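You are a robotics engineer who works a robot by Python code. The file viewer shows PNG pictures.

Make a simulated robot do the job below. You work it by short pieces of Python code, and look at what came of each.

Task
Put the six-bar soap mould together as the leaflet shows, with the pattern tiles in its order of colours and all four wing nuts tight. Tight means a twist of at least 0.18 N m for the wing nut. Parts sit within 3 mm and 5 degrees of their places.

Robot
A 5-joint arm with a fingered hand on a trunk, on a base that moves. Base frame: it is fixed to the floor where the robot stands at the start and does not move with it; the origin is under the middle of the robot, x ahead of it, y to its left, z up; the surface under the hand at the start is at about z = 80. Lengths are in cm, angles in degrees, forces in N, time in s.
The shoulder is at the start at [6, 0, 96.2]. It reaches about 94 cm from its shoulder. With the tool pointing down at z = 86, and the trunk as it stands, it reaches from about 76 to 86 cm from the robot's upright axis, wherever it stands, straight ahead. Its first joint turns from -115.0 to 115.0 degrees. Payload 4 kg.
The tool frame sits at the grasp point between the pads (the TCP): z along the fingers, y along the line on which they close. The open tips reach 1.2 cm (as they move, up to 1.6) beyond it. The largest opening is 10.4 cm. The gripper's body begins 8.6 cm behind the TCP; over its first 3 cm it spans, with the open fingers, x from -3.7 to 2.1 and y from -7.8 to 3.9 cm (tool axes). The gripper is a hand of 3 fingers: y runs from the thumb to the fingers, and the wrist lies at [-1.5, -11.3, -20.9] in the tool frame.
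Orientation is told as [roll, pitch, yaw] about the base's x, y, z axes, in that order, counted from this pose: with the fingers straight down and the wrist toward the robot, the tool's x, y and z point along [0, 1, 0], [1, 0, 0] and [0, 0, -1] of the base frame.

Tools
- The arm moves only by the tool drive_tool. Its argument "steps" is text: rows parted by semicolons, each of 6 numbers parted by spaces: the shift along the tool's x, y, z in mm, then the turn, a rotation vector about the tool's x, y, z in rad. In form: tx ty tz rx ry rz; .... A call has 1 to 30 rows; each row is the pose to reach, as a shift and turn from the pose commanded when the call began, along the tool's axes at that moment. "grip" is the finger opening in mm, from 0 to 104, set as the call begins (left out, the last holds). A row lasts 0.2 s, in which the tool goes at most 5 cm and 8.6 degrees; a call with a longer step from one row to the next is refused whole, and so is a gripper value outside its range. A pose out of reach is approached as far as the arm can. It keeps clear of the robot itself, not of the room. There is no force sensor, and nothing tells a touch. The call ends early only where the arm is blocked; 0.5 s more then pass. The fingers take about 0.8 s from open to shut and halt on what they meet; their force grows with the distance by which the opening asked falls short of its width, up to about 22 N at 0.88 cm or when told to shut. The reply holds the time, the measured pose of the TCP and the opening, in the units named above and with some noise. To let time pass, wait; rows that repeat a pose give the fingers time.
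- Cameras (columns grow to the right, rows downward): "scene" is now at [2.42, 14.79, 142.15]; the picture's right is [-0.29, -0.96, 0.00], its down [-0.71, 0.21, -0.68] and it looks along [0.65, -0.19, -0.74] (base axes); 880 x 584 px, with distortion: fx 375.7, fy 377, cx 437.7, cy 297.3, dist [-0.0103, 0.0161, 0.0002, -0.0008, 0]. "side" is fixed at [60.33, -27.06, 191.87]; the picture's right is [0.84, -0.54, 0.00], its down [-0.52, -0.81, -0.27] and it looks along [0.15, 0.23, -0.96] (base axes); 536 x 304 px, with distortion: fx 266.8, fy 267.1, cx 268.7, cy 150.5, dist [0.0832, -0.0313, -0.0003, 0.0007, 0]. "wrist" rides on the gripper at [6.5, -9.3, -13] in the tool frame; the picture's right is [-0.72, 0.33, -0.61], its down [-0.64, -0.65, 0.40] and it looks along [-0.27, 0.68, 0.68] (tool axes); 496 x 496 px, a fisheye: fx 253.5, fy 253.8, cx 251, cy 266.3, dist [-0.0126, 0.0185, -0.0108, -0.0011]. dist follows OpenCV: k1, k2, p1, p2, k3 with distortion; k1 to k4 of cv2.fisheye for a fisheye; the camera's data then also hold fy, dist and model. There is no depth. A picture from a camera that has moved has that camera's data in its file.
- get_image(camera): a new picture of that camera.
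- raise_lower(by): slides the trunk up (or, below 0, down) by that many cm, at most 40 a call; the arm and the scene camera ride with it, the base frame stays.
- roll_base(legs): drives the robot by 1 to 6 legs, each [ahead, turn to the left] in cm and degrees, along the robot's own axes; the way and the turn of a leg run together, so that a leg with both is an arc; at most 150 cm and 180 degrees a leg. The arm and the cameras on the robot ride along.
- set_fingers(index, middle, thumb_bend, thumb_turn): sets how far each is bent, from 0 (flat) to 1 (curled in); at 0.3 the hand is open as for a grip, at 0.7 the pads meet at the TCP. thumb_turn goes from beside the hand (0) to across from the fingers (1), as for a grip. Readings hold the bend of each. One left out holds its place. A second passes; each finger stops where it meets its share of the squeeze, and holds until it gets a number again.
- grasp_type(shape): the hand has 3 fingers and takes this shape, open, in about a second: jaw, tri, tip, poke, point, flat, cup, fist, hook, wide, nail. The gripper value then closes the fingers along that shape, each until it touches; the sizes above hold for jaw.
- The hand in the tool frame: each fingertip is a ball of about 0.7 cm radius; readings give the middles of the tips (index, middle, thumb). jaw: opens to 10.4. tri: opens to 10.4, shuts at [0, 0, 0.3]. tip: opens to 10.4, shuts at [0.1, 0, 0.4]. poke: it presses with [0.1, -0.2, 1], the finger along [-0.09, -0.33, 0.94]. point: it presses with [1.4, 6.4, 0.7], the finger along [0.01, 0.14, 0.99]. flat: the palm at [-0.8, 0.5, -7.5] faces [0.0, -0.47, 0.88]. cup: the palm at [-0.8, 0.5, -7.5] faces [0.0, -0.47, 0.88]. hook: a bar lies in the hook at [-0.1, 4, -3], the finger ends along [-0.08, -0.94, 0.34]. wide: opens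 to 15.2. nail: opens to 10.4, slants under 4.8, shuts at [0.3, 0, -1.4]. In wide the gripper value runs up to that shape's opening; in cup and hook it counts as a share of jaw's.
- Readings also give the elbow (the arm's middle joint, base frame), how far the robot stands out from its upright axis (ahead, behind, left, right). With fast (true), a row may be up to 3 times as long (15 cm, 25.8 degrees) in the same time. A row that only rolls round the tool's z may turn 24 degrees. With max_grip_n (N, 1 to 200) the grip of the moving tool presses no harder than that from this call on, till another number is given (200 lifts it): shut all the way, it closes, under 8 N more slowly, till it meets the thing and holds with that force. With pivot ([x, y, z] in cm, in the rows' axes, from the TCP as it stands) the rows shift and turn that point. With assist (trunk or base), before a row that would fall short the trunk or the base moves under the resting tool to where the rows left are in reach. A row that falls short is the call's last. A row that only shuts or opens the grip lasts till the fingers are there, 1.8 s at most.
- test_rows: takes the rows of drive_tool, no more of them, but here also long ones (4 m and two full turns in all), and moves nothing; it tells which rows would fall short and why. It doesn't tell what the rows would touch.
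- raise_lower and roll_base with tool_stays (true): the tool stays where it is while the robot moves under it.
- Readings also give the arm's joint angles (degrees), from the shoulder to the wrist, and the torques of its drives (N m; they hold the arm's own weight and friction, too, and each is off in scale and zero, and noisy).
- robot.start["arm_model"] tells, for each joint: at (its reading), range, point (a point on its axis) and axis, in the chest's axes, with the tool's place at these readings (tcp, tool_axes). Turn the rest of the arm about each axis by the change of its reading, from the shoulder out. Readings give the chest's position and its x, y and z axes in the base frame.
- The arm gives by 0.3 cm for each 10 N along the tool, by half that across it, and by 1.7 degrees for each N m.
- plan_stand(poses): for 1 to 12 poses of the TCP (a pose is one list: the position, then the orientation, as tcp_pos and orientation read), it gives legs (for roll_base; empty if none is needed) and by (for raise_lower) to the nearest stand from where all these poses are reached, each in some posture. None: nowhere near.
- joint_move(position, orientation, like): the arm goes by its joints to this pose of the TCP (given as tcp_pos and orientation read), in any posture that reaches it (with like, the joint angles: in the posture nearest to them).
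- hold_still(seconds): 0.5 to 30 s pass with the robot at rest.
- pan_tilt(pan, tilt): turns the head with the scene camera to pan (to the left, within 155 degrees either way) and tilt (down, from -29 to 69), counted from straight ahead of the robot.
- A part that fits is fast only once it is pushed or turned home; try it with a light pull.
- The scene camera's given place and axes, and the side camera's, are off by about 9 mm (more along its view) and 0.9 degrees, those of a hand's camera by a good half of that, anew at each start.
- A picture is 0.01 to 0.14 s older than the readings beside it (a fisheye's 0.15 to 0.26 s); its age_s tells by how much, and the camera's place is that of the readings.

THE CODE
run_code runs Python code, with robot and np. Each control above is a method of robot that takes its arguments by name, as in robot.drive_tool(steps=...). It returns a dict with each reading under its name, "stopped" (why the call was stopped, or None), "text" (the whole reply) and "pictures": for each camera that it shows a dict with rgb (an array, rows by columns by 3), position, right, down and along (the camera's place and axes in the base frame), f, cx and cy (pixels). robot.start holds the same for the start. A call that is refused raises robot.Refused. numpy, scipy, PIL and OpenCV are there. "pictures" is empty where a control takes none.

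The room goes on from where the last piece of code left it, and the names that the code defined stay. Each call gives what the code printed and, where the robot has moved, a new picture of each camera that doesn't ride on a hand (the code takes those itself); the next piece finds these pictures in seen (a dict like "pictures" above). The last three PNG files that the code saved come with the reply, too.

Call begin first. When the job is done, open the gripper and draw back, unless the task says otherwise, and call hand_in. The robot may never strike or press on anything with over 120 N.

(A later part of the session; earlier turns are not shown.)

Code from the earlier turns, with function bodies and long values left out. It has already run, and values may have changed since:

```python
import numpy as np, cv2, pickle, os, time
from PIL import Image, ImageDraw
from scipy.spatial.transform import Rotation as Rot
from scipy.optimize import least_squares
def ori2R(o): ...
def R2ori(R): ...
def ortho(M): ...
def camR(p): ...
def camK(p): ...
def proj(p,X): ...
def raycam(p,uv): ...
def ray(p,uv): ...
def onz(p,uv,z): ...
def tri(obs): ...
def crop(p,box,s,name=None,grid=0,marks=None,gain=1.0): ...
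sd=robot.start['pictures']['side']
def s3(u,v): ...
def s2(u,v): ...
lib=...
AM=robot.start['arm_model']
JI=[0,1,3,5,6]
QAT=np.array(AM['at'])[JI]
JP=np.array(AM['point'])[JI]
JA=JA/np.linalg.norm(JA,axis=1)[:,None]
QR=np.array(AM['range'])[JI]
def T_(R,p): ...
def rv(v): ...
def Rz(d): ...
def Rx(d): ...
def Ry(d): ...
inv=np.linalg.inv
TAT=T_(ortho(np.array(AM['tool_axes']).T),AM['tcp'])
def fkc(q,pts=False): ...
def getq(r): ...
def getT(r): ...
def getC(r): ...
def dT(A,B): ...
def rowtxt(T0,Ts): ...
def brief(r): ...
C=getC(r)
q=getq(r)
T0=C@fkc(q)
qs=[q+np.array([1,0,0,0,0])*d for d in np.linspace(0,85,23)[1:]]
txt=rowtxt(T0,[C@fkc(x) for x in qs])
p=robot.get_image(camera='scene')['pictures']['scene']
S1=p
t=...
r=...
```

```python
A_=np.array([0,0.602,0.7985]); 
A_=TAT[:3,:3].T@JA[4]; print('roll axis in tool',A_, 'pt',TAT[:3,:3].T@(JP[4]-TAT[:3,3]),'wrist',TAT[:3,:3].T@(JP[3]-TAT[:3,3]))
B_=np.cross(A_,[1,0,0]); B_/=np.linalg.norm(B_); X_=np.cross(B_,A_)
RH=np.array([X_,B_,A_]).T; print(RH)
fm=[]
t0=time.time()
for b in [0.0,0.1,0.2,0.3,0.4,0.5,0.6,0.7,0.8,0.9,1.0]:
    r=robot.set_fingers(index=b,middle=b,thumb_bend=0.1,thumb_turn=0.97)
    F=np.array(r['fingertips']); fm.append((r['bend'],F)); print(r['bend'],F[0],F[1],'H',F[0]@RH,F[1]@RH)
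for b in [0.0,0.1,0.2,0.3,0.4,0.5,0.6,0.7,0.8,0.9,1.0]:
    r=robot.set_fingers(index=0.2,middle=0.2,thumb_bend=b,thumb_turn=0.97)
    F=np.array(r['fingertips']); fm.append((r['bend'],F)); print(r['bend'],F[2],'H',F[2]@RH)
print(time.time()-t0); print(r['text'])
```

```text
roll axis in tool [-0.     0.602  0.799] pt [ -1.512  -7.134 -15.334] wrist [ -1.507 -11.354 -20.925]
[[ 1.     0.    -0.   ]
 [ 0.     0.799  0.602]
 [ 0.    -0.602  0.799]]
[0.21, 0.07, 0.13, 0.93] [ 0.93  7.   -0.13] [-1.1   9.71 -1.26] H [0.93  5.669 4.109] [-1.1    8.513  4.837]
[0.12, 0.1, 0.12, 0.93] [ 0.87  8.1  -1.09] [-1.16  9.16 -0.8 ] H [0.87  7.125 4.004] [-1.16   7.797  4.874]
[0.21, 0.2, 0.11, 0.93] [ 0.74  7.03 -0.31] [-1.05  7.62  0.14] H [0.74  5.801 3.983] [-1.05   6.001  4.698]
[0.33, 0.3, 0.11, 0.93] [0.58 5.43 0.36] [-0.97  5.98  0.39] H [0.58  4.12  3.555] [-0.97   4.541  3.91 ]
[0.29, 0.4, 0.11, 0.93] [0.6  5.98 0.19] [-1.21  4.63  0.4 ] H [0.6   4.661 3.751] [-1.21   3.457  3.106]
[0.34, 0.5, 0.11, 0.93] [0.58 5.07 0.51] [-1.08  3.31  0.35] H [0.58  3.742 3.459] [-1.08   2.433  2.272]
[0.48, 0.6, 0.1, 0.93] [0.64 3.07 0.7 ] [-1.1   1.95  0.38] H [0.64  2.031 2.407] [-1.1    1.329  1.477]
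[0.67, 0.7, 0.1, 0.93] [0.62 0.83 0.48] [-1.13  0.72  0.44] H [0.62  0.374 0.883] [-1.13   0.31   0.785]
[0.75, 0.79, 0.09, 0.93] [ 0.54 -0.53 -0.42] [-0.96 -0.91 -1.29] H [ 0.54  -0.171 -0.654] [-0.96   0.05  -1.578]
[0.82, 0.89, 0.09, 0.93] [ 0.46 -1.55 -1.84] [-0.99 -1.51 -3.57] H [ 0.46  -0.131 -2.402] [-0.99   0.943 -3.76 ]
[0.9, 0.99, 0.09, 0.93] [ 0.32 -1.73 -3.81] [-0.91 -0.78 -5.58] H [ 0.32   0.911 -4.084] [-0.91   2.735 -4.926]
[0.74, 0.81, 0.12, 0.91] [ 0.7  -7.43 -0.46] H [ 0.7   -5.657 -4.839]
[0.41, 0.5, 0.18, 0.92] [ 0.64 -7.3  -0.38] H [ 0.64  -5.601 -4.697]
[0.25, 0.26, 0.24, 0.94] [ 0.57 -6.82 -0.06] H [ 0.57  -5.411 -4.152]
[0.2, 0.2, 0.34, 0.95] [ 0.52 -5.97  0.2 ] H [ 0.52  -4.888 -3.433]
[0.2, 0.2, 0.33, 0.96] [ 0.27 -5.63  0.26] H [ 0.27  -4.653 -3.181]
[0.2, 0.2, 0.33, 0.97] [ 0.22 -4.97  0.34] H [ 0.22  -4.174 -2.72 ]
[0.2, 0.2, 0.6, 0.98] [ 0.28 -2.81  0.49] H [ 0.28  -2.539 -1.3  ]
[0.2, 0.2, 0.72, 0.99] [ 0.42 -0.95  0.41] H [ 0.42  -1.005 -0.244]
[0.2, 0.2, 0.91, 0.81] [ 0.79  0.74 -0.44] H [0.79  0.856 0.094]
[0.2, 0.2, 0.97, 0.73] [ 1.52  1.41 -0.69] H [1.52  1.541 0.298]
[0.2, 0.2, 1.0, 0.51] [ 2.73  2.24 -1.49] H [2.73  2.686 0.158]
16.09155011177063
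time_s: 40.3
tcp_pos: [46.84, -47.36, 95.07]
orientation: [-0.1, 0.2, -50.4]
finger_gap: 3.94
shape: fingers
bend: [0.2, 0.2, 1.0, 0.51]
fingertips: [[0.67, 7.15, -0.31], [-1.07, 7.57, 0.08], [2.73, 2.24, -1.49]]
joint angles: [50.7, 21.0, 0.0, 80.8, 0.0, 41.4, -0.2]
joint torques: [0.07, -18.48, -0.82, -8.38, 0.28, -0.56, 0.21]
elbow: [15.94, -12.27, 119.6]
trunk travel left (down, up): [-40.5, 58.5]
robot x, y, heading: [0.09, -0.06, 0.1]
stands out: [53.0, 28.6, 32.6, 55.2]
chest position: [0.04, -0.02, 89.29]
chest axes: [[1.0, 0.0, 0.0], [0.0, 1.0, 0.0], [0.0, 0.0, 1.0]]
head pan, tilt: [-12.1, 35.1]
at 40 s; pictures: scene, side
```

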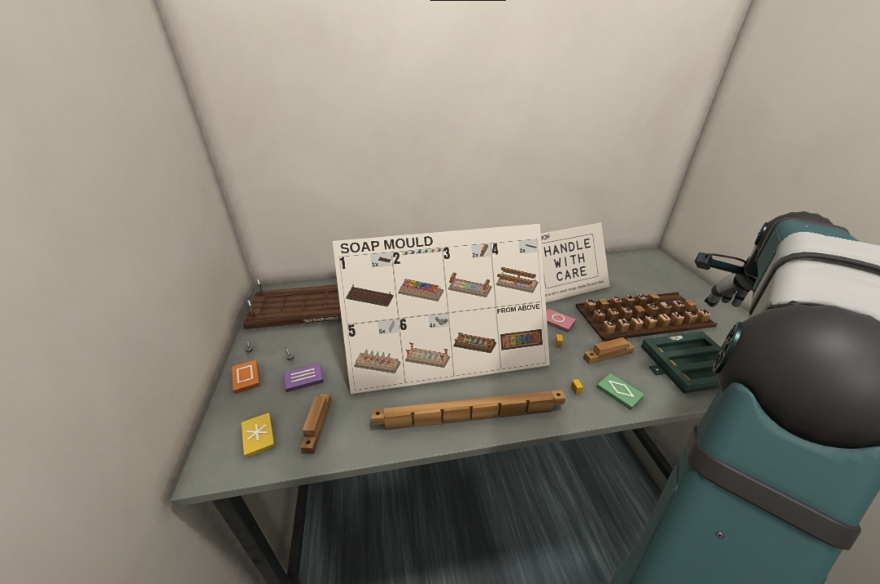

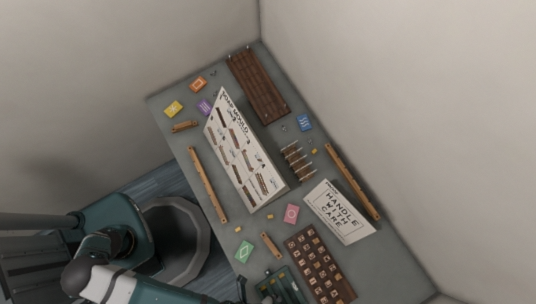

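```python
lib = r'''
# clean analytic model (chest frame)
SH=np.array([6.0,0.0,0.0])
_az=np.radians(-QAT[0]); _u=np.array([np.cos(_az),np.sin(_az),0])
_e=JP[2]-JP[1]; _w=JP[3]-JP[2]
L1=np.hypot(_e@_u,_e[2]); O1=np.degrees(np.arctan2(_e@_u,_e[2]))-QAT[1]
L2=np.hypot(_w@_u,_w[2]); O2=np.degrees(np.arctan2(_w@_u,_w[2]))-QAT[1]-QAT[2]
WT=TAT[:3,:3].T@(JP[3]-TAT[:3,3])   # wrist in tool frame
A_=TAT[:3,:3].T@JA[4]
def _rz(a): c,s=np.cos(a),np.sin(a); return np.array([[c,-s,0],[s,c,0],[0,0,1.]])
def _ry(a): c,s=np.cos(a),np.sin(a); return np.array([[c,0,s],[0,1,0],[-s,0,c]])
rad=np.radians; deg=np.degrees
RT0=(_rz(_az)@_ry(rad(QAT[1]+QAT[2]+QAT[3]))@_rz(rad(QAT[4]))).T@TAT[:3,:3]
def Rof(az,phi,q7): return _rz(rad(az))@_ry(rad(phi))@_rz(rad(q7))@RT0
def fk(q,pts=False):
    az=rad(-q[0]); u=np.array([np.cos(az),np.sin(az),0]); z=np.array([0,0,1.])
    a1=rad(q[1]+O1); a2=rad(q[1]+q[2]+O2)
    E=SH+L1*(u*np.sin(a1)+z*np.cos(a1)); W=E+L2*(u*np.sin(a2)+z*np.cos(a2))
    R=Rof(-q[0],q[1]+q[2]+q[3],q[4]); T=T_(R,W-R@WT)
    return (T,E,W) if pts else T
def ikc(p,phi,q7,tp=(0,0,0)):
    """chest-frame point p for tool point tp, pitch phi of roll axis, roll q7"""
    v=Rof(0,phi,q7)@(np.array(tp,float)-WT)  # wrist->point, in arm plane frame
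    d=np.array(p,float)-SH; rho=np.hypot(d[0],d[1])
    az=np.arctan2(d[1],d[0])-np.arcsin(v[1]/rho)
    r=np.sqrt(rho**2-v[1]**2)-v[0]; h=d[2]-v[2]
    D=np.hypot(r,h); c=(D*D-L1*L1-L2*L2)/(2*L1*L2)
    if abs(c)>1: return None
    e=np.arccos(c); a1=np.arctan2(r,h)-np.arctan2(L2*np.sin(e),L1+L2*np.cos(e))
    q2=deg(a1)-O1; q4=deg(a1+e)-O2-q2
    return np.array([-deg(az),q2,q4,phi-q2-q4,q7])
def qok(q,m=1.0): return q is not None and bool(np.all(q>QR[:,0]+m) and np.all(q<QR[:,1]-m))
def ik(p,phi,q7,tp=(0,0,0),C=None):
    C=ST['C'] if C is None else C
    return ikc((inv(C)@np.r_[p,1])[:3],phi,q7,tp)
def ikT(T,q0,C=None,tp=(0,0,0)):
    """nearest reachable pose with exact position of tool point tp"""
    p=(T@np.r_[tp,1])[:3]; C=ST['C'] if C is None else C
    def f(x):
        q=ik(p,x[0],x[1],tp,C)
        if q is None: return np.ones(3)*100
        return deg(Rot.from_matrix(T[:3,:3].T@C[:3,:3]@fk(q)[:3,:3]).as_rotvec())
    s=least_squares(f,[q0[1]+q0[2]+q0[3],q0[4]])
    return ik(p,s.x[0],s.x[1],tp,C),s.fun
ST={}; LOG=[]
def upd(r):
    ST['r']=r; ST['C']=getC(r); ST['q']=getq(r); ST['T']=getT(r); ST['F']=np.array(r['fingertips'])
    LOG.append({k:v for k,v in r.items() if k not in('pictures',)})
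    if r['stopped']: print('STOPPED:',r['stopped'])
    return r
KEY='fingertips at the last pose, as now bent (base frame)'
def cmdpose():
    F=ST['F']; P=[];Q=[]
    for v in ([300.03,0,0],[-150.02,260.04,0],[-150.05,-260.01,0]):
        t=robot.test_rows(steps='%f %f %f 0 0 0'%tuple(np.array(v)*10))
        P.append(F+v); Q.append(np.array(t[KEY]))
    P=np.concatenate(P);Q=np.concatenate(Q); pm=P.mean(0);qm=Q.mean(0)
    R=ortho((Q-qm).T@(P-pm)); return T_(R,qm-R@pm)
def sync():
    ST['Tc']=cmdpose(); ST['qc'],e=ikT(ST['Tc'],ST['q']); return e
def phi_(q): return q[1]+q[2]+q[3]
def pos_(q,tp=(0,0,0)): return (ST['C']@fk(q)@np.r_[tp,1])[:3]
'''
open('lib3.py','w').write(lib); exec(lib)
print(L1,O1,L2,O2,WT,RT0)
for i in range(4):
    q=QAT+np.random.randn(5)*20; print(dT(fkc(q),fk(q)), ikc(fk(q)[:3,3],phi_(q),q[4])-q)
r=upd(robot.grasp_type(shape='jaw')); t0=time.time(); print(sync(),time.time()-t0); print(ST['qc'],ST['q'],dT(ST['T'],ST['Tc']))
for l in ['fist','poke','point','flat','tip','nail','tri','wide','hook','cup','jaw']:
    r=upd(robot.grasp_type(shape=l)); r=upd(robot.hold_still(seconds=0.5)); print(l,r['bend'],r['fingertips'],r['finger_gap'])
    globals()['W_'+l]=robot.get_image(camera='wrist')['pictures']['wrist']
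ims=[globals()['W_'+l]['rgb'] for l in ['fist','poke','point','flat','tip','nail','tri','wide','hook','cup','jaw','jaw']]
Image.fromarray(np.vstack([np.hstack(ims[i*4:i*4+4]) for i in range(3)])).save('a.png')
```

```text
34.14369927199213 6.2852769383809814 35.65419606855454 -6.0087970935134365 [ -1.507 -11.354 -20.925] [[-0.    -0.799  0.602]
 [ 1.    -0.     0.   ]
 [-0.     0.602  0.799]]
[ 0.009  0.015  0.014  0.004  0.005 -0.   ] [ 0.  0.  0. -0.  0.]
[ 0.022 -0.002  0.001 -0.007  0.002 -0.003] [ 0.  0. -0.  0.  0.]
[ 0.014  0.01   0.013  0.001  0.002 -0.001] [ 0.  0.  0. -0.  0.]
[ 0.015  0.003  0.012 -0.003  0.002 -0.003] [ 0.  0.  0. -0.  0.]
Traceback (most recent call last):
  File "code7", line 69, in <module>
    r=upd(robot.grasp_type(shape='jaw')); t0=time.time(); print(sync(),time.time()-t0); print(ST['qc'],ST['q'],dT(ST['T'],ST['Tc']))
                                                                ~~~~^^
Refused: 3000.3 is not a number from -1500 to 1500
at 41 s; pictures: scene, side
```

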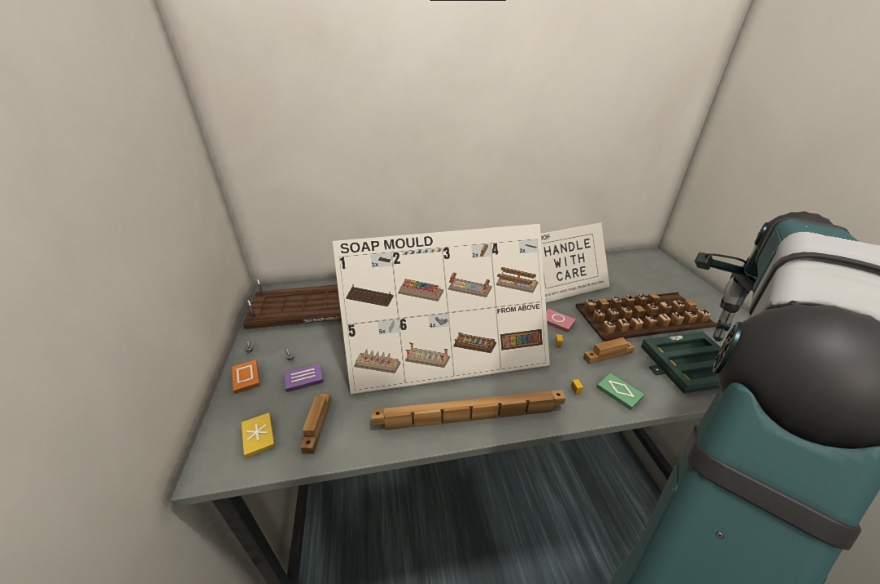

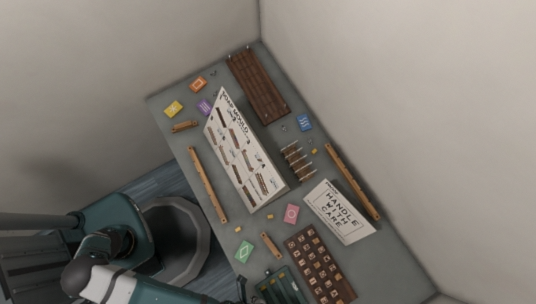

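```python
lib = r'''
def cmdpose():
    F=ST['F']; P=[];Q=[]
    for v in ([140.03,0,0],[-70.02,120.04,0],[-70.05,-120.01,0]):
        t=robot.test_rows(steps='%f %f %f 0 0 0'%tuple(np.array(v)*10))
        P.append(F+v); Q.append(np.array(t[KEY]))
    P=np.concatenate(P);Q=np.concatenate(Q); pm=P.mean(0);qm=Q.mean(0)
    R=ortho((Q-qm).T@(P-pm)); return T_(R,qm-R@pm)
'''
open('lib3.py','a').write(lib); exec(lib)
r=upd(robot.grasp_type(shape='jaw')); t0=time.time(); print(sync(),time.time()-t0); print(ST['qc'],ST['q'],dT(ST['T'],ST['Tc']))
shapes=['fist','poke','point','flat','tip','nail','tri','wide','hook','cup','jaw']
for l in shapes:
    r=upd(robot.grasp_type(shape=l)); r=upd(robot.hold_still(seconds=0.5)); print(l,r['bend'],r['fingertips'],r['finger_gap'])
    globals()['W_'+l]=robot.get_image(camera='wrist')['pictures']['wrist']
ims=[globals()['W_'+l]['rgb'] for l in shapes+['jaw']]
Image.fromarray(np.vstack([np.hstack(ims[i*4:i*4+4]) for i in range(3)])).save('a.png')
```

```text
[ 0. -0.  0.] 1.453719139099121
[50.667 20.805 81.172 41.039 -0.037] [50.7 21.  80.8 41.4 -0.2] [-0.044 -0.122  0.02  -0.176  0.087  0.241]
fist [1.0, 1.0, 0.85, 0.84] [[0.52, -0.52, -5.65], [-1.02, -0.66, -5.88], [1.97, 1.76, -1.8]] 0.0
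poke [0.71, 0.93, 1.0, 1.0] [[0.16, 0.11, 0.32], [-0.92, -0.39, -4.7], [0.6, -0.29, -4.13]] 0.0
point [0.29, 1.0, 0.98, 0.87] [[1.36, 6.31, 0.06], [-0.89, -0.71, -5.74], [1.77, 2.94, -2.69]] 0.0
flat [0.01, 0.0, 0.32, 0.0] [[1.17, 9.66, -2.5], [-1.1, 10.64, -1.84], [4.0, 5.71, -4.65]] 9.59
tip [0.31, 0.93, 0.33, 0.98] [[0.07, 5.93, 0.29], [-0.85, -0.43, -4.73], [0.01, -6.03, 0.16]] 9.19
nail [0.31, 0.93, 0.33, 0.98] [[0.07, 5.93, 0.29], [-0.85, -0.43, -4.73], [0.01, -6.03, 0.16]] 9.19
tri [0.31, 0.3, 0.3, 0.97] [[0.91, 5.73, 0.27], [-0.88, 5.87, 0.32], [0.01, -6.03, 0.16]] 10.28
wide [0.14, 0.16, 0.0, 1.0] [[0.58, 8.18, -1.52], [-1.1, 8.24, -1.36], [-0.01, -8.29, -1.53]] 15.21
hook [0.59, 0.53, 0.75, 0.14] [[0.77, 3.28, -1.53], [-0.97, 3.71, -0.98], [4.89, 4.87, -4.06]] 4.01
cup [0.0, 0.0, 0.76, 0.25] [[1.87, 9.95, -2.78], [-0.93, 10.99, -2.45], [5.43, 3.98, -3.52]] 6.0
jaw [0.31, 0.3, 0.35, 0.97] [[0.54, 5.9, 0.3], [-1.08, 5.9, 0.43], [0.03, -5.87, 0.07]] 9.43
at 63 s; pictures: scene, side, a.png
```

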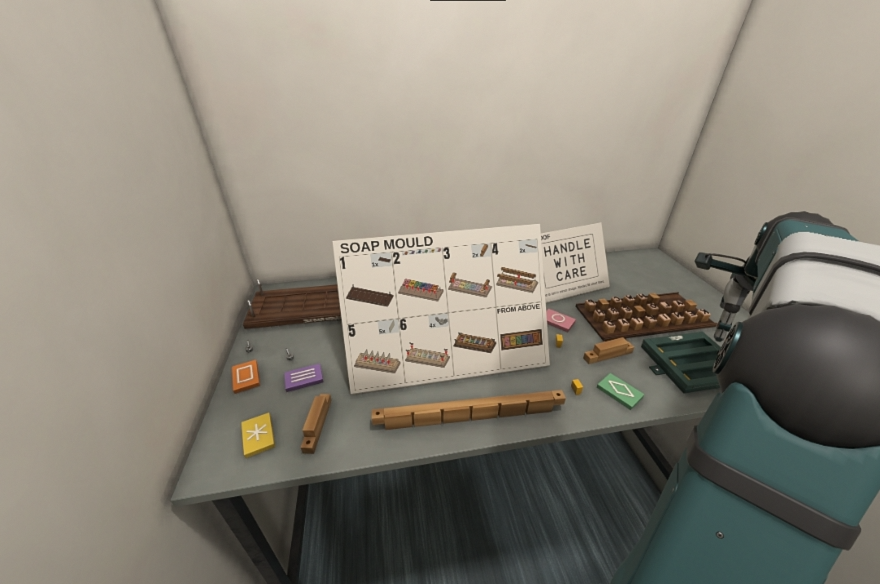

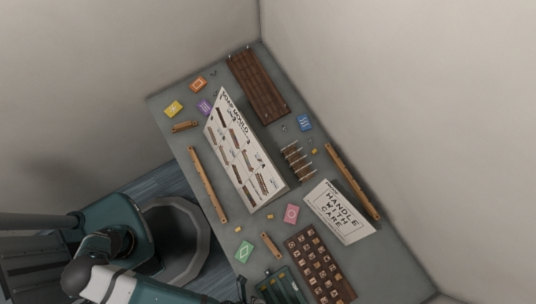

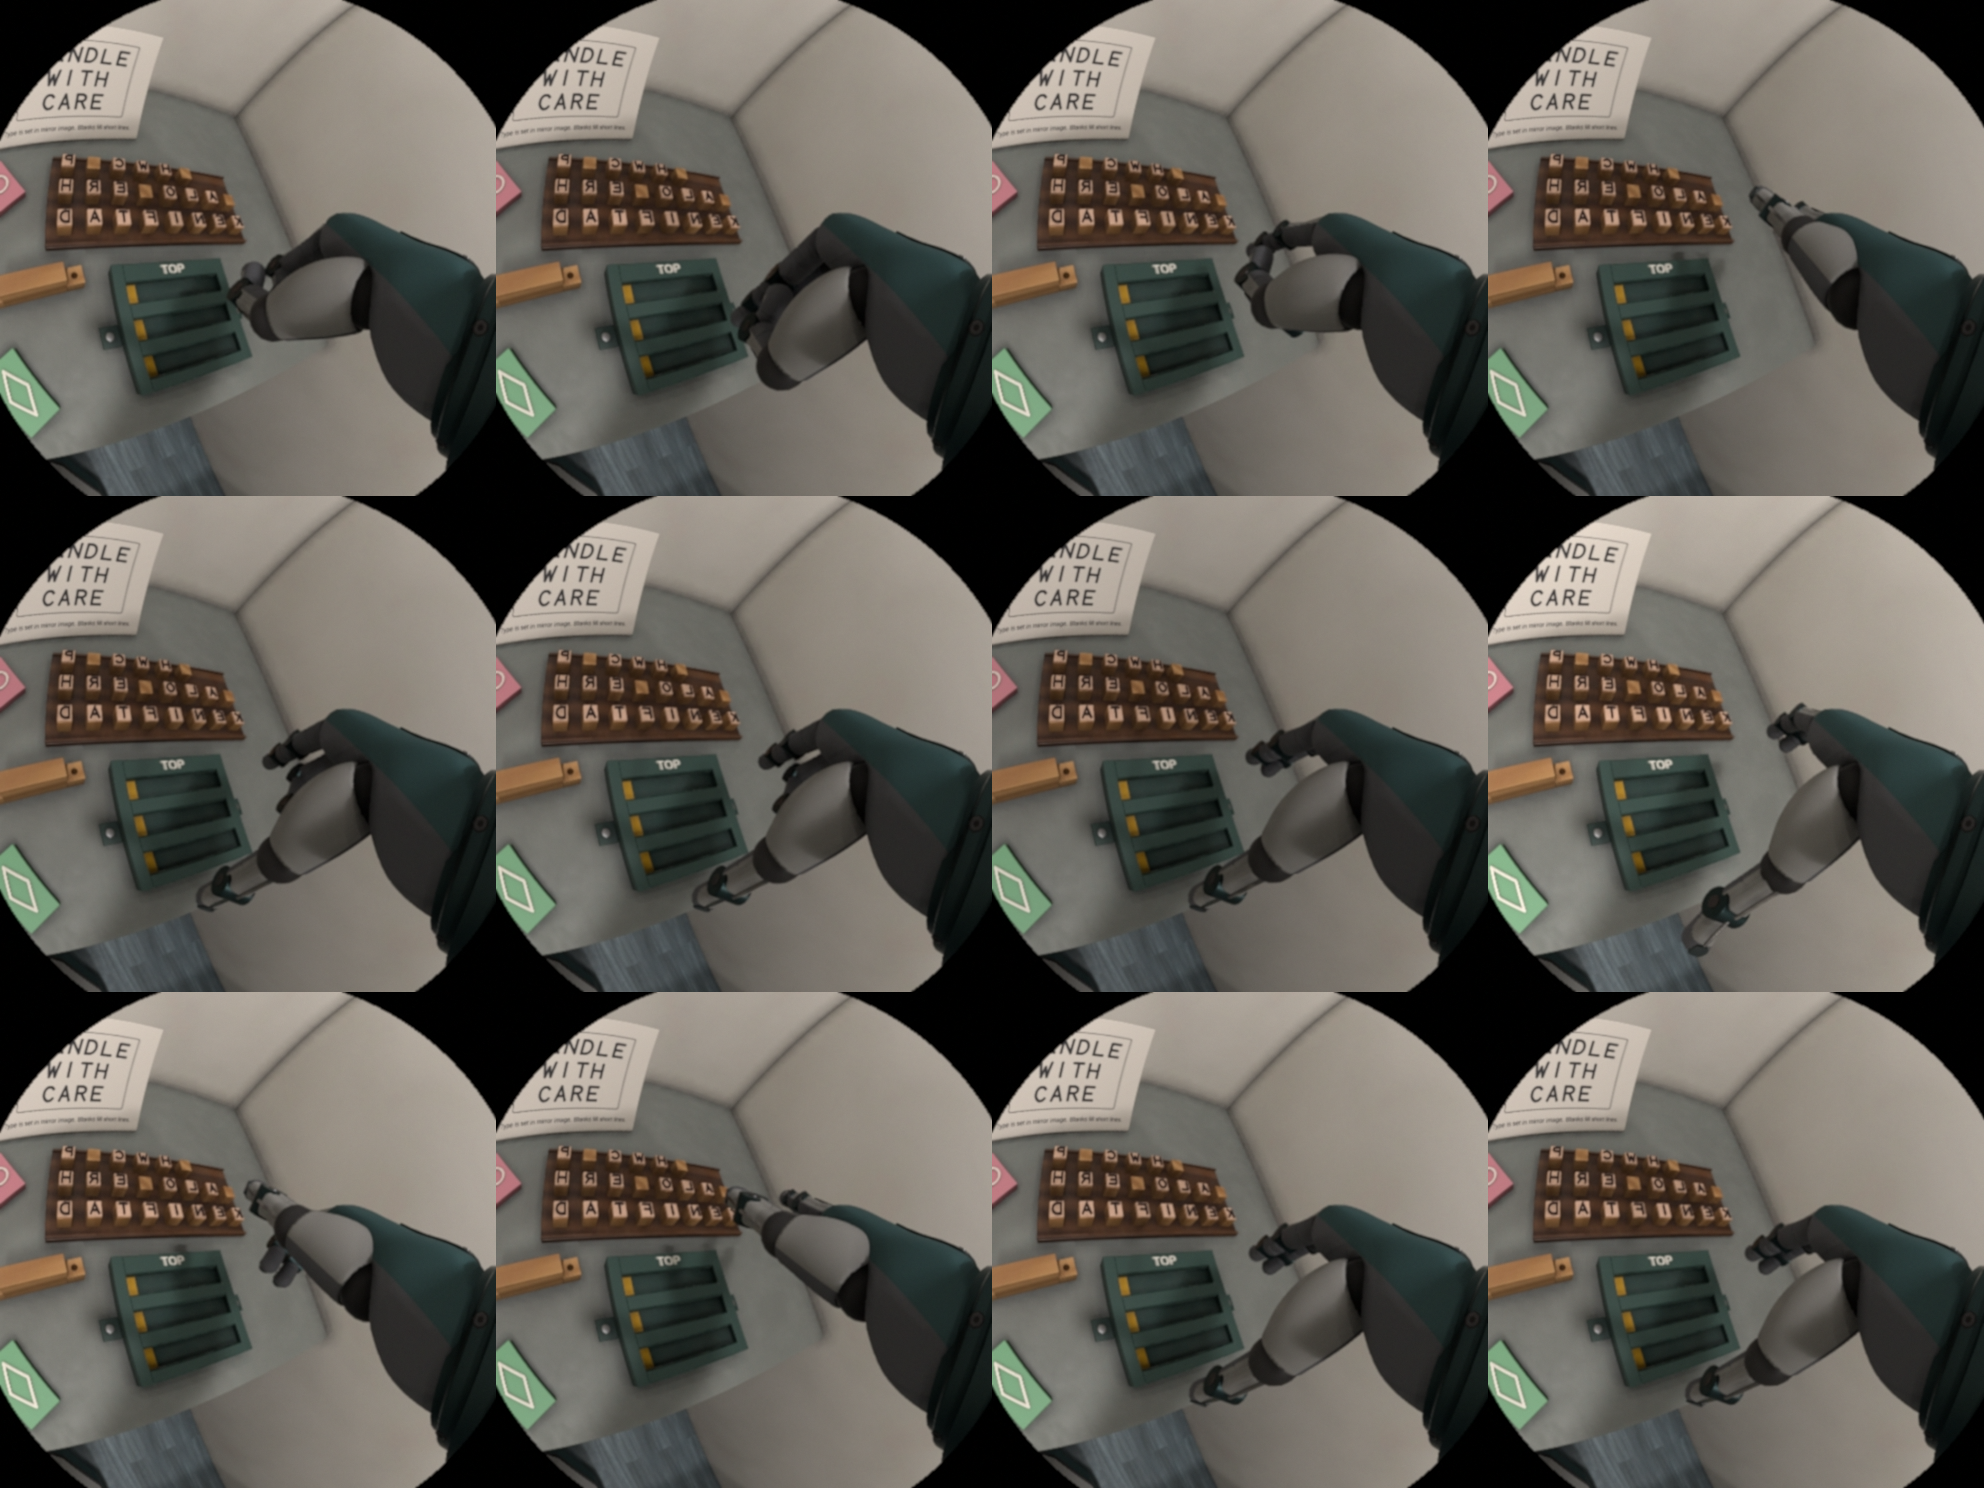

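```python
lib = r'''
CAMT=np.array([6.5,-9.3,-13.])
def hand_spheres(F=None):
    F=ST['F'] if F is None else F
    S=[(WT,6.0)]+[(WT+A_*d,4.6) for d in (5,8,11)]+[(np.array([-0.8,-2.0,-9.5]),3.6),(np.array([-0.6,0.8,-8]),3.0),(CAMT+[0.2,-0.5,-0.5],2.6),(np.array([3.5,-8,-14.]),2.2)]
    kn=[np.array([0.9,3.0,-6.]),np.array([-1.3,3.0,-6.]),np.array([0.8,-3.5,-8.])]
    for i in range(3):
        for t,r in ((0,1.5),(0.35,1.5),(0.65,1.2),(1,0.75)):
            S.append((kn[i]*(1-t)+F[i]*t,r))
    return np.array([s[0] for s in S]),np.array([s[1] for s in S])
def body(q,C=None,F=None,extra=None):
    C=ST['C'] if C is None else C
    T,E,W=fk(q,True); P,r=hand_spheres(F)
    if extra is not None: P=np.vstack([P,extra[0]]); r=np.r_[r,extra[1]]
    P=P@T[:3,:3].T+T[:3,3]
    A=[E+(W-E)*t for t in np.linspace(0,0.9,8)]+[SH+(E-SH)*t for t in (0.3,0.6)]
    P=np.vstack([P,A]); r=np.r_[r,[8.5,7.5,7,6.5,6,6,5.5,5.5,8,8]]
    return P@C[:3,:3].T+C[:3,3],r
from scipy.spatial import ConvexHull
def hull(V):
    V=np.array(V,float); h=ConvexHull(V); tris=V[h.simplices]
    pts=[]
    for a,b,c in tris:
        n=int(max(np.linalg.norm(a-b),np.linalg.norm(a-c),np.linalg.norm(c-b))/0.7)+1
        for i in range(n+1):
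            for j in range(n+1-i): pts.append(a+(b-a)*i/n+(c-a)*j/n)
    from scipy.spatial import cKDTree
    return dict(V=V,eq=h.equations,tree=cKDTree(np.array(pts)))
def hdist(H,P):
    s=(P@H['eq'][:,:3].T+H['eq'][:,3]).max(1); d=H['tree'].query(P)[0]
    return np.where(s<0,s,d)
OBS={}
PLANES={'left':np.array([0,-1,0,49.0]),'back':np.array([-1,0,0,101.0]),'right':np.array([0,1,0,78.0]),'table':np.array([0,0,1,-79.5])}
def clear(q,C=None,F=None,extra=None):
    P,r=body(q,C,F,extra); out={}
    for k,v in PLANES.items(): out[k]=float((P@v[:3]+v[3]-r).min())
    for k,H in OBS.items(): out[k]=float((hdist(H,P)-r).min())
    return out
def pclear(qs,**kw):
    o={}
    for q in qs:
        for k,v in clear(q,**kw).items(): o[k]=round(min(o.get(k,99),v),1)
    return o
def resample(qs,v,w,ease=True):
    Ts=[fk(q) for q in qs]; s=[0]
    for a,b,qa,qb in zip(Ts,Ts[1:],qs,qs[1:]):
        d=dT(a,b); s.append(s[-1]+max(np.linalg.norm(d[:3])/v,np.linalg.norm(d[3:])/w,np.abs(qb-qa).max()/(w*1.2),1e-9))
    L=s[-1]; n=max(1,int(np.ceil(L)))
    if ease and n>2:
        wts=np.r_[0.4,np.ones(n-1),0.6,0.25]; t=np.cumsum(wts)/wts.sum()*L
    else: t=np.arange(1,n+1)/n*L
    qs=np.array(qs); return [np.array([np.interp(x,s,qs[:,j]) for j in range(5)]) for x in t]
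def run(qs,v=3.5,w=7,hold=1,minc=0.8,extra=None,tab=-0.3,ease=True,**kw):
    assert all(qok(q,0.3) for q in qs), ('joint range',[q for q in qs if not qok(q,0.3)][:1])
    rows=resample(qs,v,w,ease); c=pclear(rows,extra=extra); c0=clear(qs[0],extra=extra)
    bad={k:x for k,x in c.items() if x<(tab if k=='table' else minc) and x<c0[k]-0.15}
    assert not bad, ('clearance',bad)
    rows=rows+[rows[-1]]*hold
    nch=int(np.ceil(len(rows)/30)); 
    for ch in np.array_split(np.array(rows),nch):
        Ts=[ST['C0']@fk(q) for q in ch]
        r=upd(robot.drive_tool(steps=rowtxt(ST['Tc'],Ts),**kw))
        ST['Tc']=Ts[-1]; ST['qc']=ch[-1]
        if r['stopped'] or 'short' in r['text']:
            print(r['text'][:600]); sync(); raise RuntimeError('stopped')
    if abs(ST['C'][2,3]-ST['C0'][2,3])>0.35: print('trunk moved',ST['C'][2,3]-ST['C0'][2,3]); sync()
    return r
def sync():
    ST['C0']=ST['C'].copy(); ST['Tc']=cmdpose(); ST['qc'],e=ikT(ST['Tc'],ST['q'],ST['C0']); return e
def ik(p,phi,q7,tp=(0,0,0),C=None):
    C=ST['C0'] if C is None else C
    return ikc((inv(C)@np.r_[p,1])[:3],phi,q7,tp)
def pos_(q,tp=(0,0,0)): return (ST['C0']@fk(q)@np.r_[tp,1])[:3]
def line(q0,p,phi=None,q7=None,tp=(0,0,0),n=None):
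    p0=pos_(q0,tp); f0=phi_(q0); phi=f0 if phi is None else phi; q7=q0[4] if q7 is None else q7
    p=np.array(p,float); n=n or int(max(np.linalg.norm(p-p0)/1.0,abs(phi-f0)/3,abs(q7-q0[4])/3,2))
    out=[ik(p0+(p-p0)*t,f0+(phi-f0)*t,q0[4]+(q7-q0[4])*t,tp) for t in np.linspace(0,1,n+1)]
    assert all(q is not None for q in out),'out of reach'
    return out
def jline(q0,q1): return [q0+(q1-q0)*t for t in np.linspace(0,1,40)]
def go(p,phi=None,q7=None,tp=(0,0,0),joint=False,**kw):
    q0=ST['qc']
    if joint: qs=jline(q0,ik(p,phi_(q0) if phi is None else phi,q0[4] if q7 is None else q7,tp))
    else: qs=line(q0,p,phi,q7,tp)
    return run(qs,**kw)
def trunk(by,stay=False):
    if not stay:
        for t in np.linspace(0,1,8):
            C=ST['C'].copy(); C[2,3]+=by*t; c=clear(ST['qc'],C); c0=clear(ST['qc'])
            assert all(v>0.8 or v>=c0[k]-0.1 for k,v in c.items()),c
    r=upd(robot.raise_lower(by=by,tool_stays=stay) if stay else robot.raise_lower(by=by)); r=upd(robot.hold_still(seconds=0.5)); sync(); return r
PICS=[]
def snap(cam='wrist',wait=0.5,n=1):
    if wait: upd(robot.hold_still(seconds=wait))
    p=dict(robot.get_image(camera=cam)['pictures'][cam])
    if n>1:
        acc=p['rgb'].astype(float)
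        for i in range(n-1): acc+=robot.get_image(camera=cam)['pictures'][cam]['rgb']
        p['rgb']=np.round(acc/n).astype(np.uint8)
    p.update(T=ST['T'].copy(),Tc=ST['Tc'].copy(),q=ST['q'].copy(),C=ST['C'].copy(),F=ST['F'].copy(),cam=cam,id=len(PICS),t=ST['r']['time_s'])
    PICS.append(p); return p
def st():
    r=ST['r']; print('t',r['time_s'],'tcp',r['tcp_pos'],r['orientation'],'gap',r['finger_gap'],'q',ST['q'],'phi %.1f'%phi_(ST['q']),'err',dT(ST['Tc'],ST['T']).round(2),'base',r['robot x, y, heading'],'cz',r['chest position'][2])
def overlay(p,q,box,s,name):
    im=crop(p,box,s); d=ImageDraw.Draw(im); P,r=body(q); uv=(proj(p,P)-box[:2]+.5)*s
    for (u,v),X,rr in zip(uv,P,r):
        k=rr/((X-p['position'])@p['along'])*p['f']*s
        if k>0: d.ellipse([u-k,v-k,u+k,v+k],outline=(255,0,0))
    for H in OBS.values():
        uv=(proj(p,H['V'])-box[:2]+.5)*s
        for u,v in uv: d.ellipse([u-3,v-3,u+3,v+3],outline=(0,0,255))
    im.save(name)
'''
open('lib4.py','w').write(lib); exec(lib)
sync()
def a5(u,v): return np.array([280,170])+(np.array([u,v])+.5)/5-.5
print('TL',tri([(sd,s3(667,258)),(S1,a5(262,355))]))
print('TR',tri([(sd,s3(869,562)),(S1,a5(1299,268))]))
print('FL',tri([(sd,s3(609,393)),(S1,a5(355,1120))]))
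print('FR',tri([(sd,s3(753,641)),(S1,a5(1350,975))]))
print('sign TR',tri([(sd,s3(1130,692)),(S1,(602,223))]))
print('sign BR',tri([(sd,s3(1037,738)),(S1,(609,287))]))
print('sign TL',onz(sd,s3(977,535),95),'BL',onz(sd,s3(909,597),80))
OBS['leaf']=hull([[55,22.5,79],[55,-20.5,79],[71.5,22.5,106.5],[71.5,-21.5,106.5],[76,22.5,79],[76,-21.5,79]])
OBS['sign']=hull([[79,-24,79],[79,-50,79],[89,-24,96],[89,-50,96],[93,-24,79],[93,-50,79]])
trunk(22)
go([52,-25,115],joint=True); st()
p=snap('scene'); overlay(p,ST['q'],np.array([300,100,880,500]),3,'a.png')
p=snap('side'); overlay(p,ST['q'],np.array([0,0,536,304]),3,'b.png')
```

```text
TL (array([ 72.156,  22.171, 104.845]), [2.4, 4.48])
TR (array([ 72.257, -20.964, 104.179]), [2.07, 3.2])
FL (array([57.182, 22.612, 78.302]), [2.18, 4.86])
FR (array([ 56.088, -19.746,  78.596]), [2.83, 5.41])
sign TR (array([ 90.287, -49.049,  93.899]), [4.0, 4.99])
sign BR (array([ 81.381, -50.381,  78.014]), [3.04, 4.27])
sign TL [[ 86.8   -23.993  95.   ]] BL [[ 77.972 -25.487  80.   ]]
t 74.0 tcp [52.05, -25.01, 115.26] [-0.1, -0.1, -30.2] gap 9.43 q [ 30.2   4.4 105.4  33.1   0. ] phi 142.9 err [ 0.02  0.05 -0.26 -0.12 -0.1   0.03] base [0.09, -0.06, 0.1] cz 111.2
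at 77 s; pictures: scene, side, a.png, b.png
```

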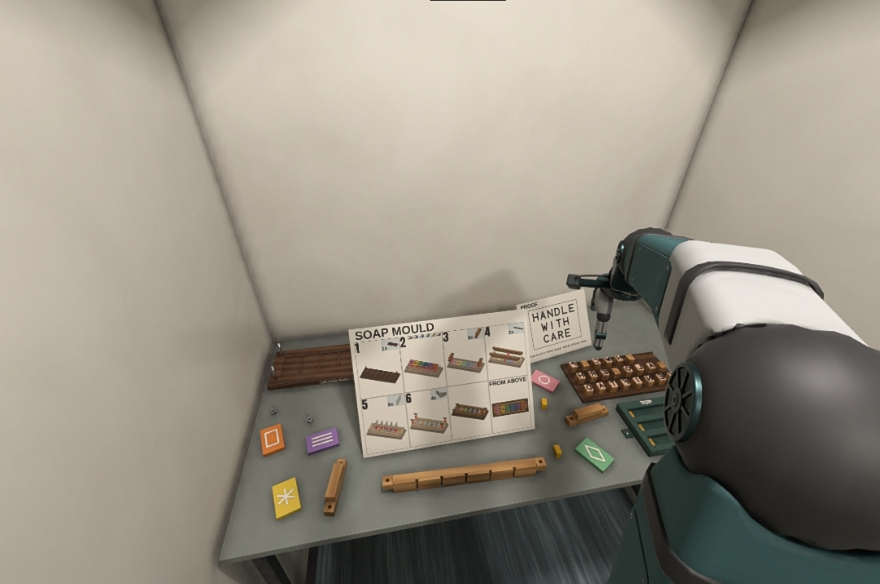

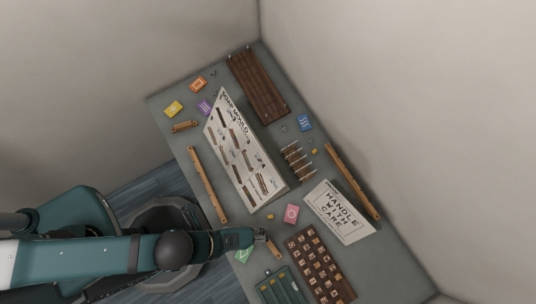

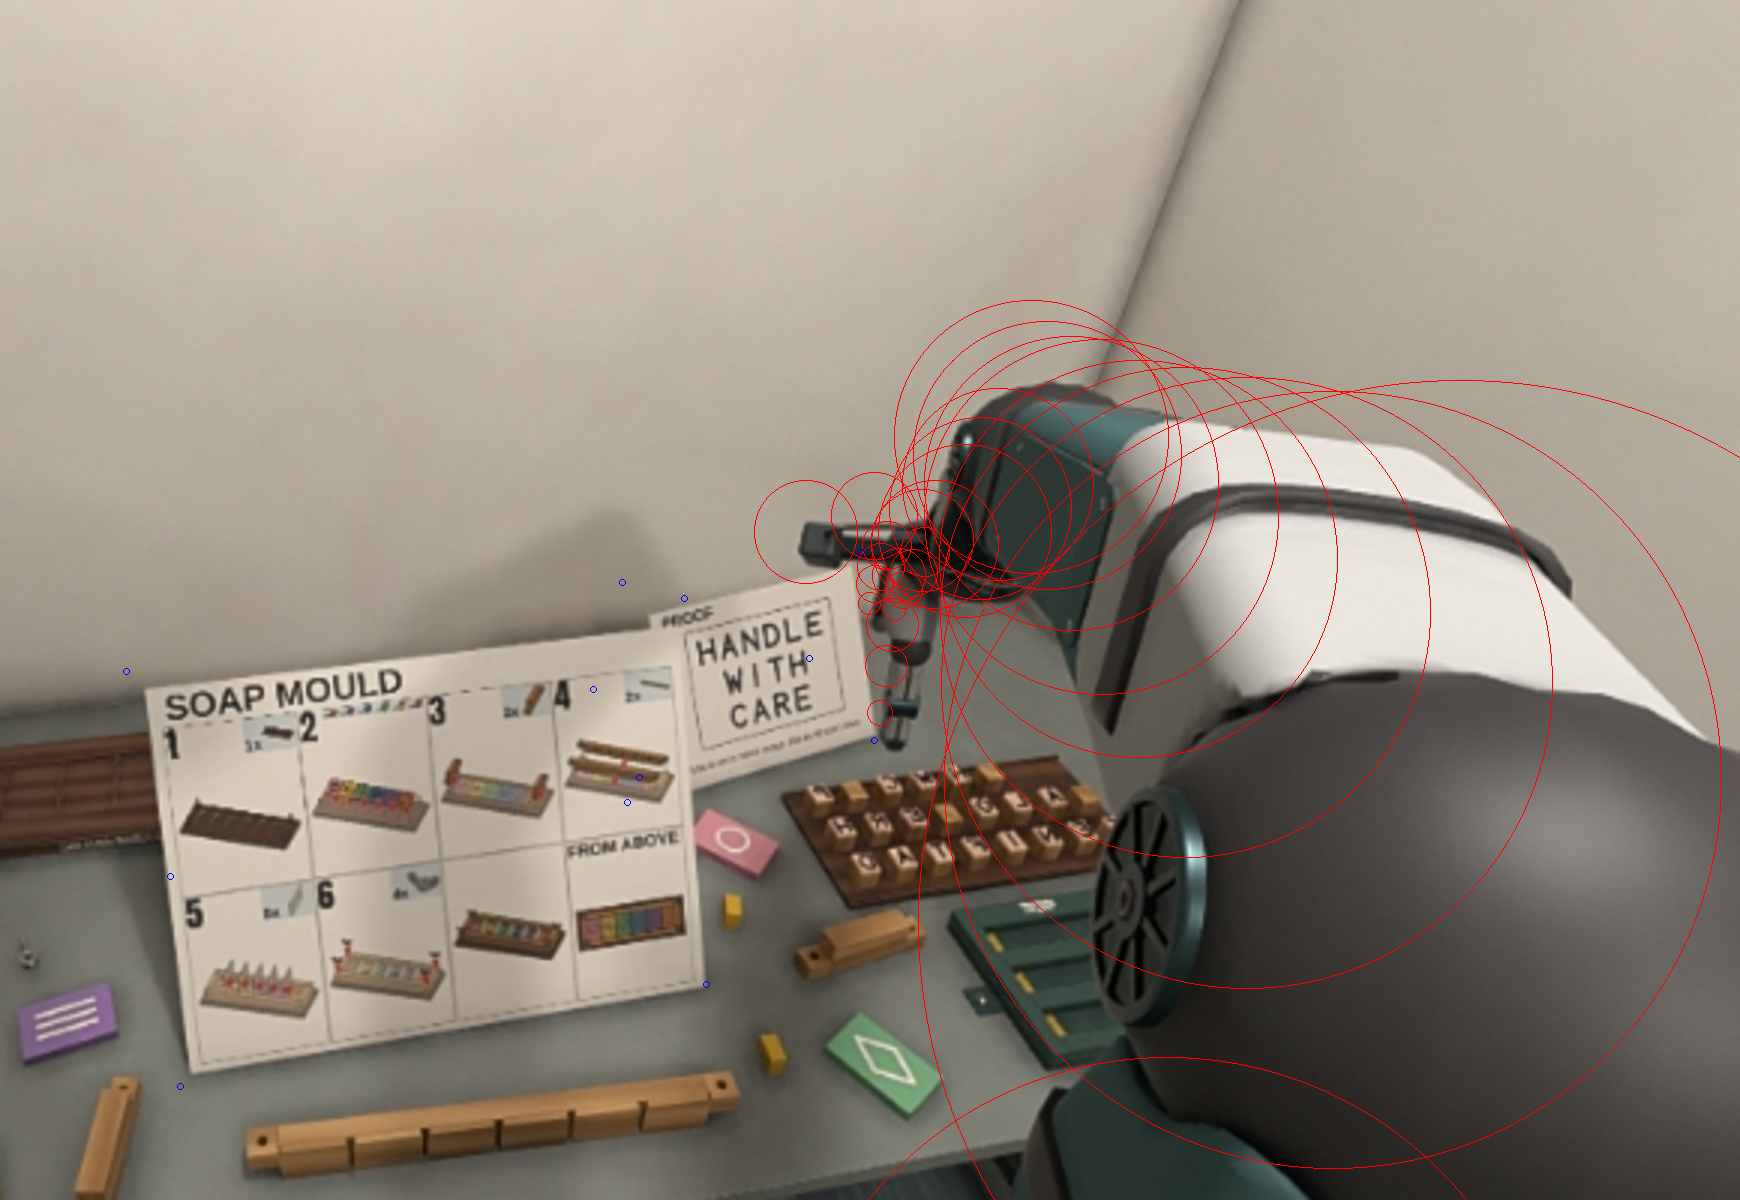

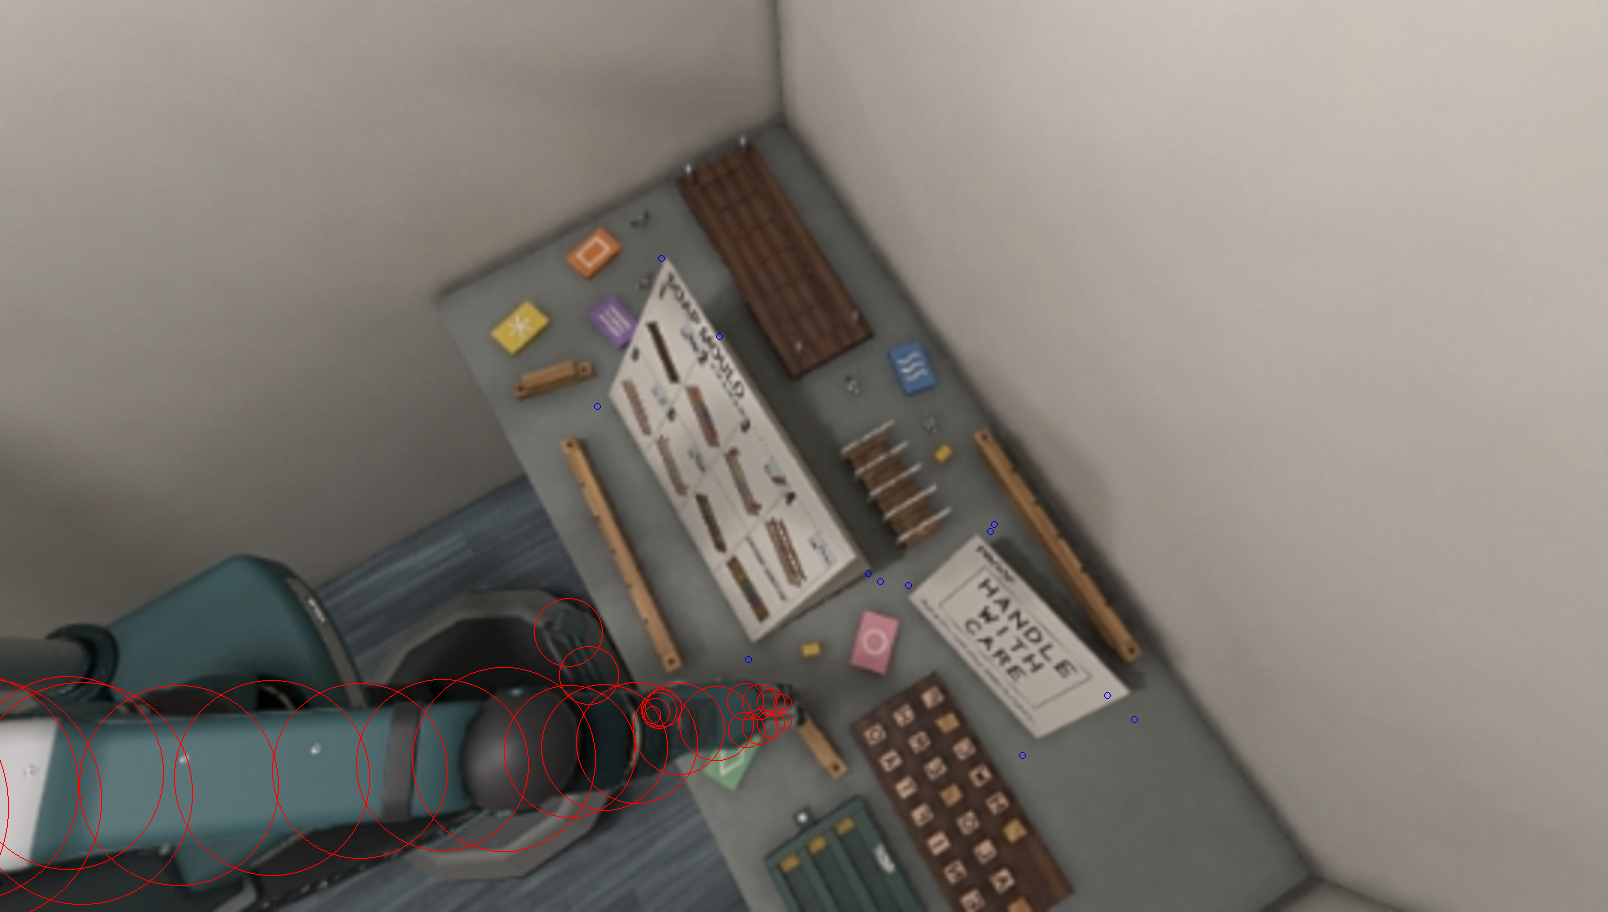

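```python
upd(robot.drive_tool(steps='0 0 0 0 0 0',grip=0)); upd(robot.hold_still(seconds=0.5)); print(ST['F'])
LP=[]
for P,ph,q7 in [([56,-22,100],143,0),([57,-10,98],140,0),([57,2,98],140,-10),([54,8,92],140,-15),([54,-6,92],140,0),([54,-18,92],140,0)]:
    q=ik(P,ph,q7); print(q,clear(q))
    go(P,ph,q7); p=snap(n=2); LP.append(p); st()
Image.fromarray(np.vstack([np.hstack([p['rgb'] for p in LP[i*3:i*3+3]]) for i in range(2)])).save('a.png')
```

```text
[[ 0.61  0.22  0.4 ]
 [-1.15  0.02  0.24]
 [-0.12 -0.29  0.08]]
[ 25.338  18.968 113.434  10.598   0.   ] {'left': 42.860161387820625, 'back': 40.403151002279884, 'right': 52.039933899841216, 'table': 19.350060154633326, 'leaf': 8.53436520852099, 'sign': 29.060873016706687}
t 87.0 tcp [55.9, -22.06, 99.89] [0.1, -0.1, -25.4] gap 0.0 q [ 25.4  18.8 113.6  10.5   0. ] phi 142.9 err [-0.1  -0.06  0.11 -0.11  0.09  0.06] base [0.09, -0.06, 0.1] cz 111.2
[ 12.767  16.874 122.075   1.051   0.   ] {'left': 41.880241684181684, 'back': 39.684963552707536, 'right': 63.113247827644635, 'table': 17.44731477015472, 'leaf': 6.857504822294282, 'sign': 30.352877661631254}
t 89.1 tcp [57.04, -10.03, 97.93] [0.0, -3.0, -12.7] gap 0.0 q [ 12.8  16.8 122.1   1.   -0.1] phi 139.9 err [-0.02  0.04  0.07 -0.01 -0.   -0.07] base [0.09, -0.06, 0.1] cz 111.2
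[ -1.253  15.716 123.521   0.762 -10.   ] {'left': 37.99148079686666, 'back': 39.70971008782334, 'right': 69.80283365537922, 'table': 17.368601176339382, 'leaf': 6.991989885620607, 'sign': 36.96113178478532}
t 91.2 tcp [56.89, 1.83, 98.12] [-6.4, -2.5, 9.1] gap 0.0 q [ -1.1  15.3 123.7   1.  -10. ] phi 140.0 err [-0.16 -0.13 -0.11  0.06  0.    0.12] base [0.09, -0.06, 0.1] cz 111.2
[ -8.807  21.158 129.345 -10.503 -15.   ] {'left': 33.73041779582154, 'back': 42.794698173073186, 'right': 70.74366794826665, 'table': 11.330135342458505, 'leaf': 6.39907702188715, 'sign': 40.8088158128603}
t 93.1 tcp [54.09, 8.17, 92.06] [-9.6, -2.4, 20.6] gap 0.0 q [ -8.8  21.  129.4 -10.6 -14.9] phi 139.8 err [ 0.12  0.15 -0.08 -0.38 -0.03  0.2 ] base [0.09, -0.06, 0.1] cz 111.2
[  8.923  20.867 130.342 -11.21    0.   ] {'left': 41.70418069041872, 'back': 42.71032311562, 'right': 66.4469054231334, 'table': 11.447847988743263, 'leaf': 6.373670794525094, 'sign': 31.690120635837516}
t 95.4 tcp [54.04, -6.1, 91.85] [-0.1, -3.2, -9.0] gap 0.0 q [  9.   21.  130.4 -11.5  -0.1] phi 139.9 err [-0.09  0.05  0.15 -0.21 -0.11  0.07] base [0.09, -0.06, 0.1] cz 111.2
[ 22.25   24.026 124.713  -8.738   0.   ] {'left': 42.93744670566844, 'back': 42.667965456171, 'right': 56.04363358190623, 'table': 11.441873465326353, 'leaf': 6.271937101003777, 'sign': 27.546480641561054}
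t 97.5 tcp [53.88, -18.09, 91.89] [0.0, -3.0, -22.4] gap 0.0 q [ 22.4  24.  124.9  -8.8   0. ] phi 140.1 err [-0.13 -0.08  0.11 -0.01 -0.02  0.15] base [0.09, -0.06, 0.1] cz 111.2
at 97 s; pictures: scene, side, a.png
```

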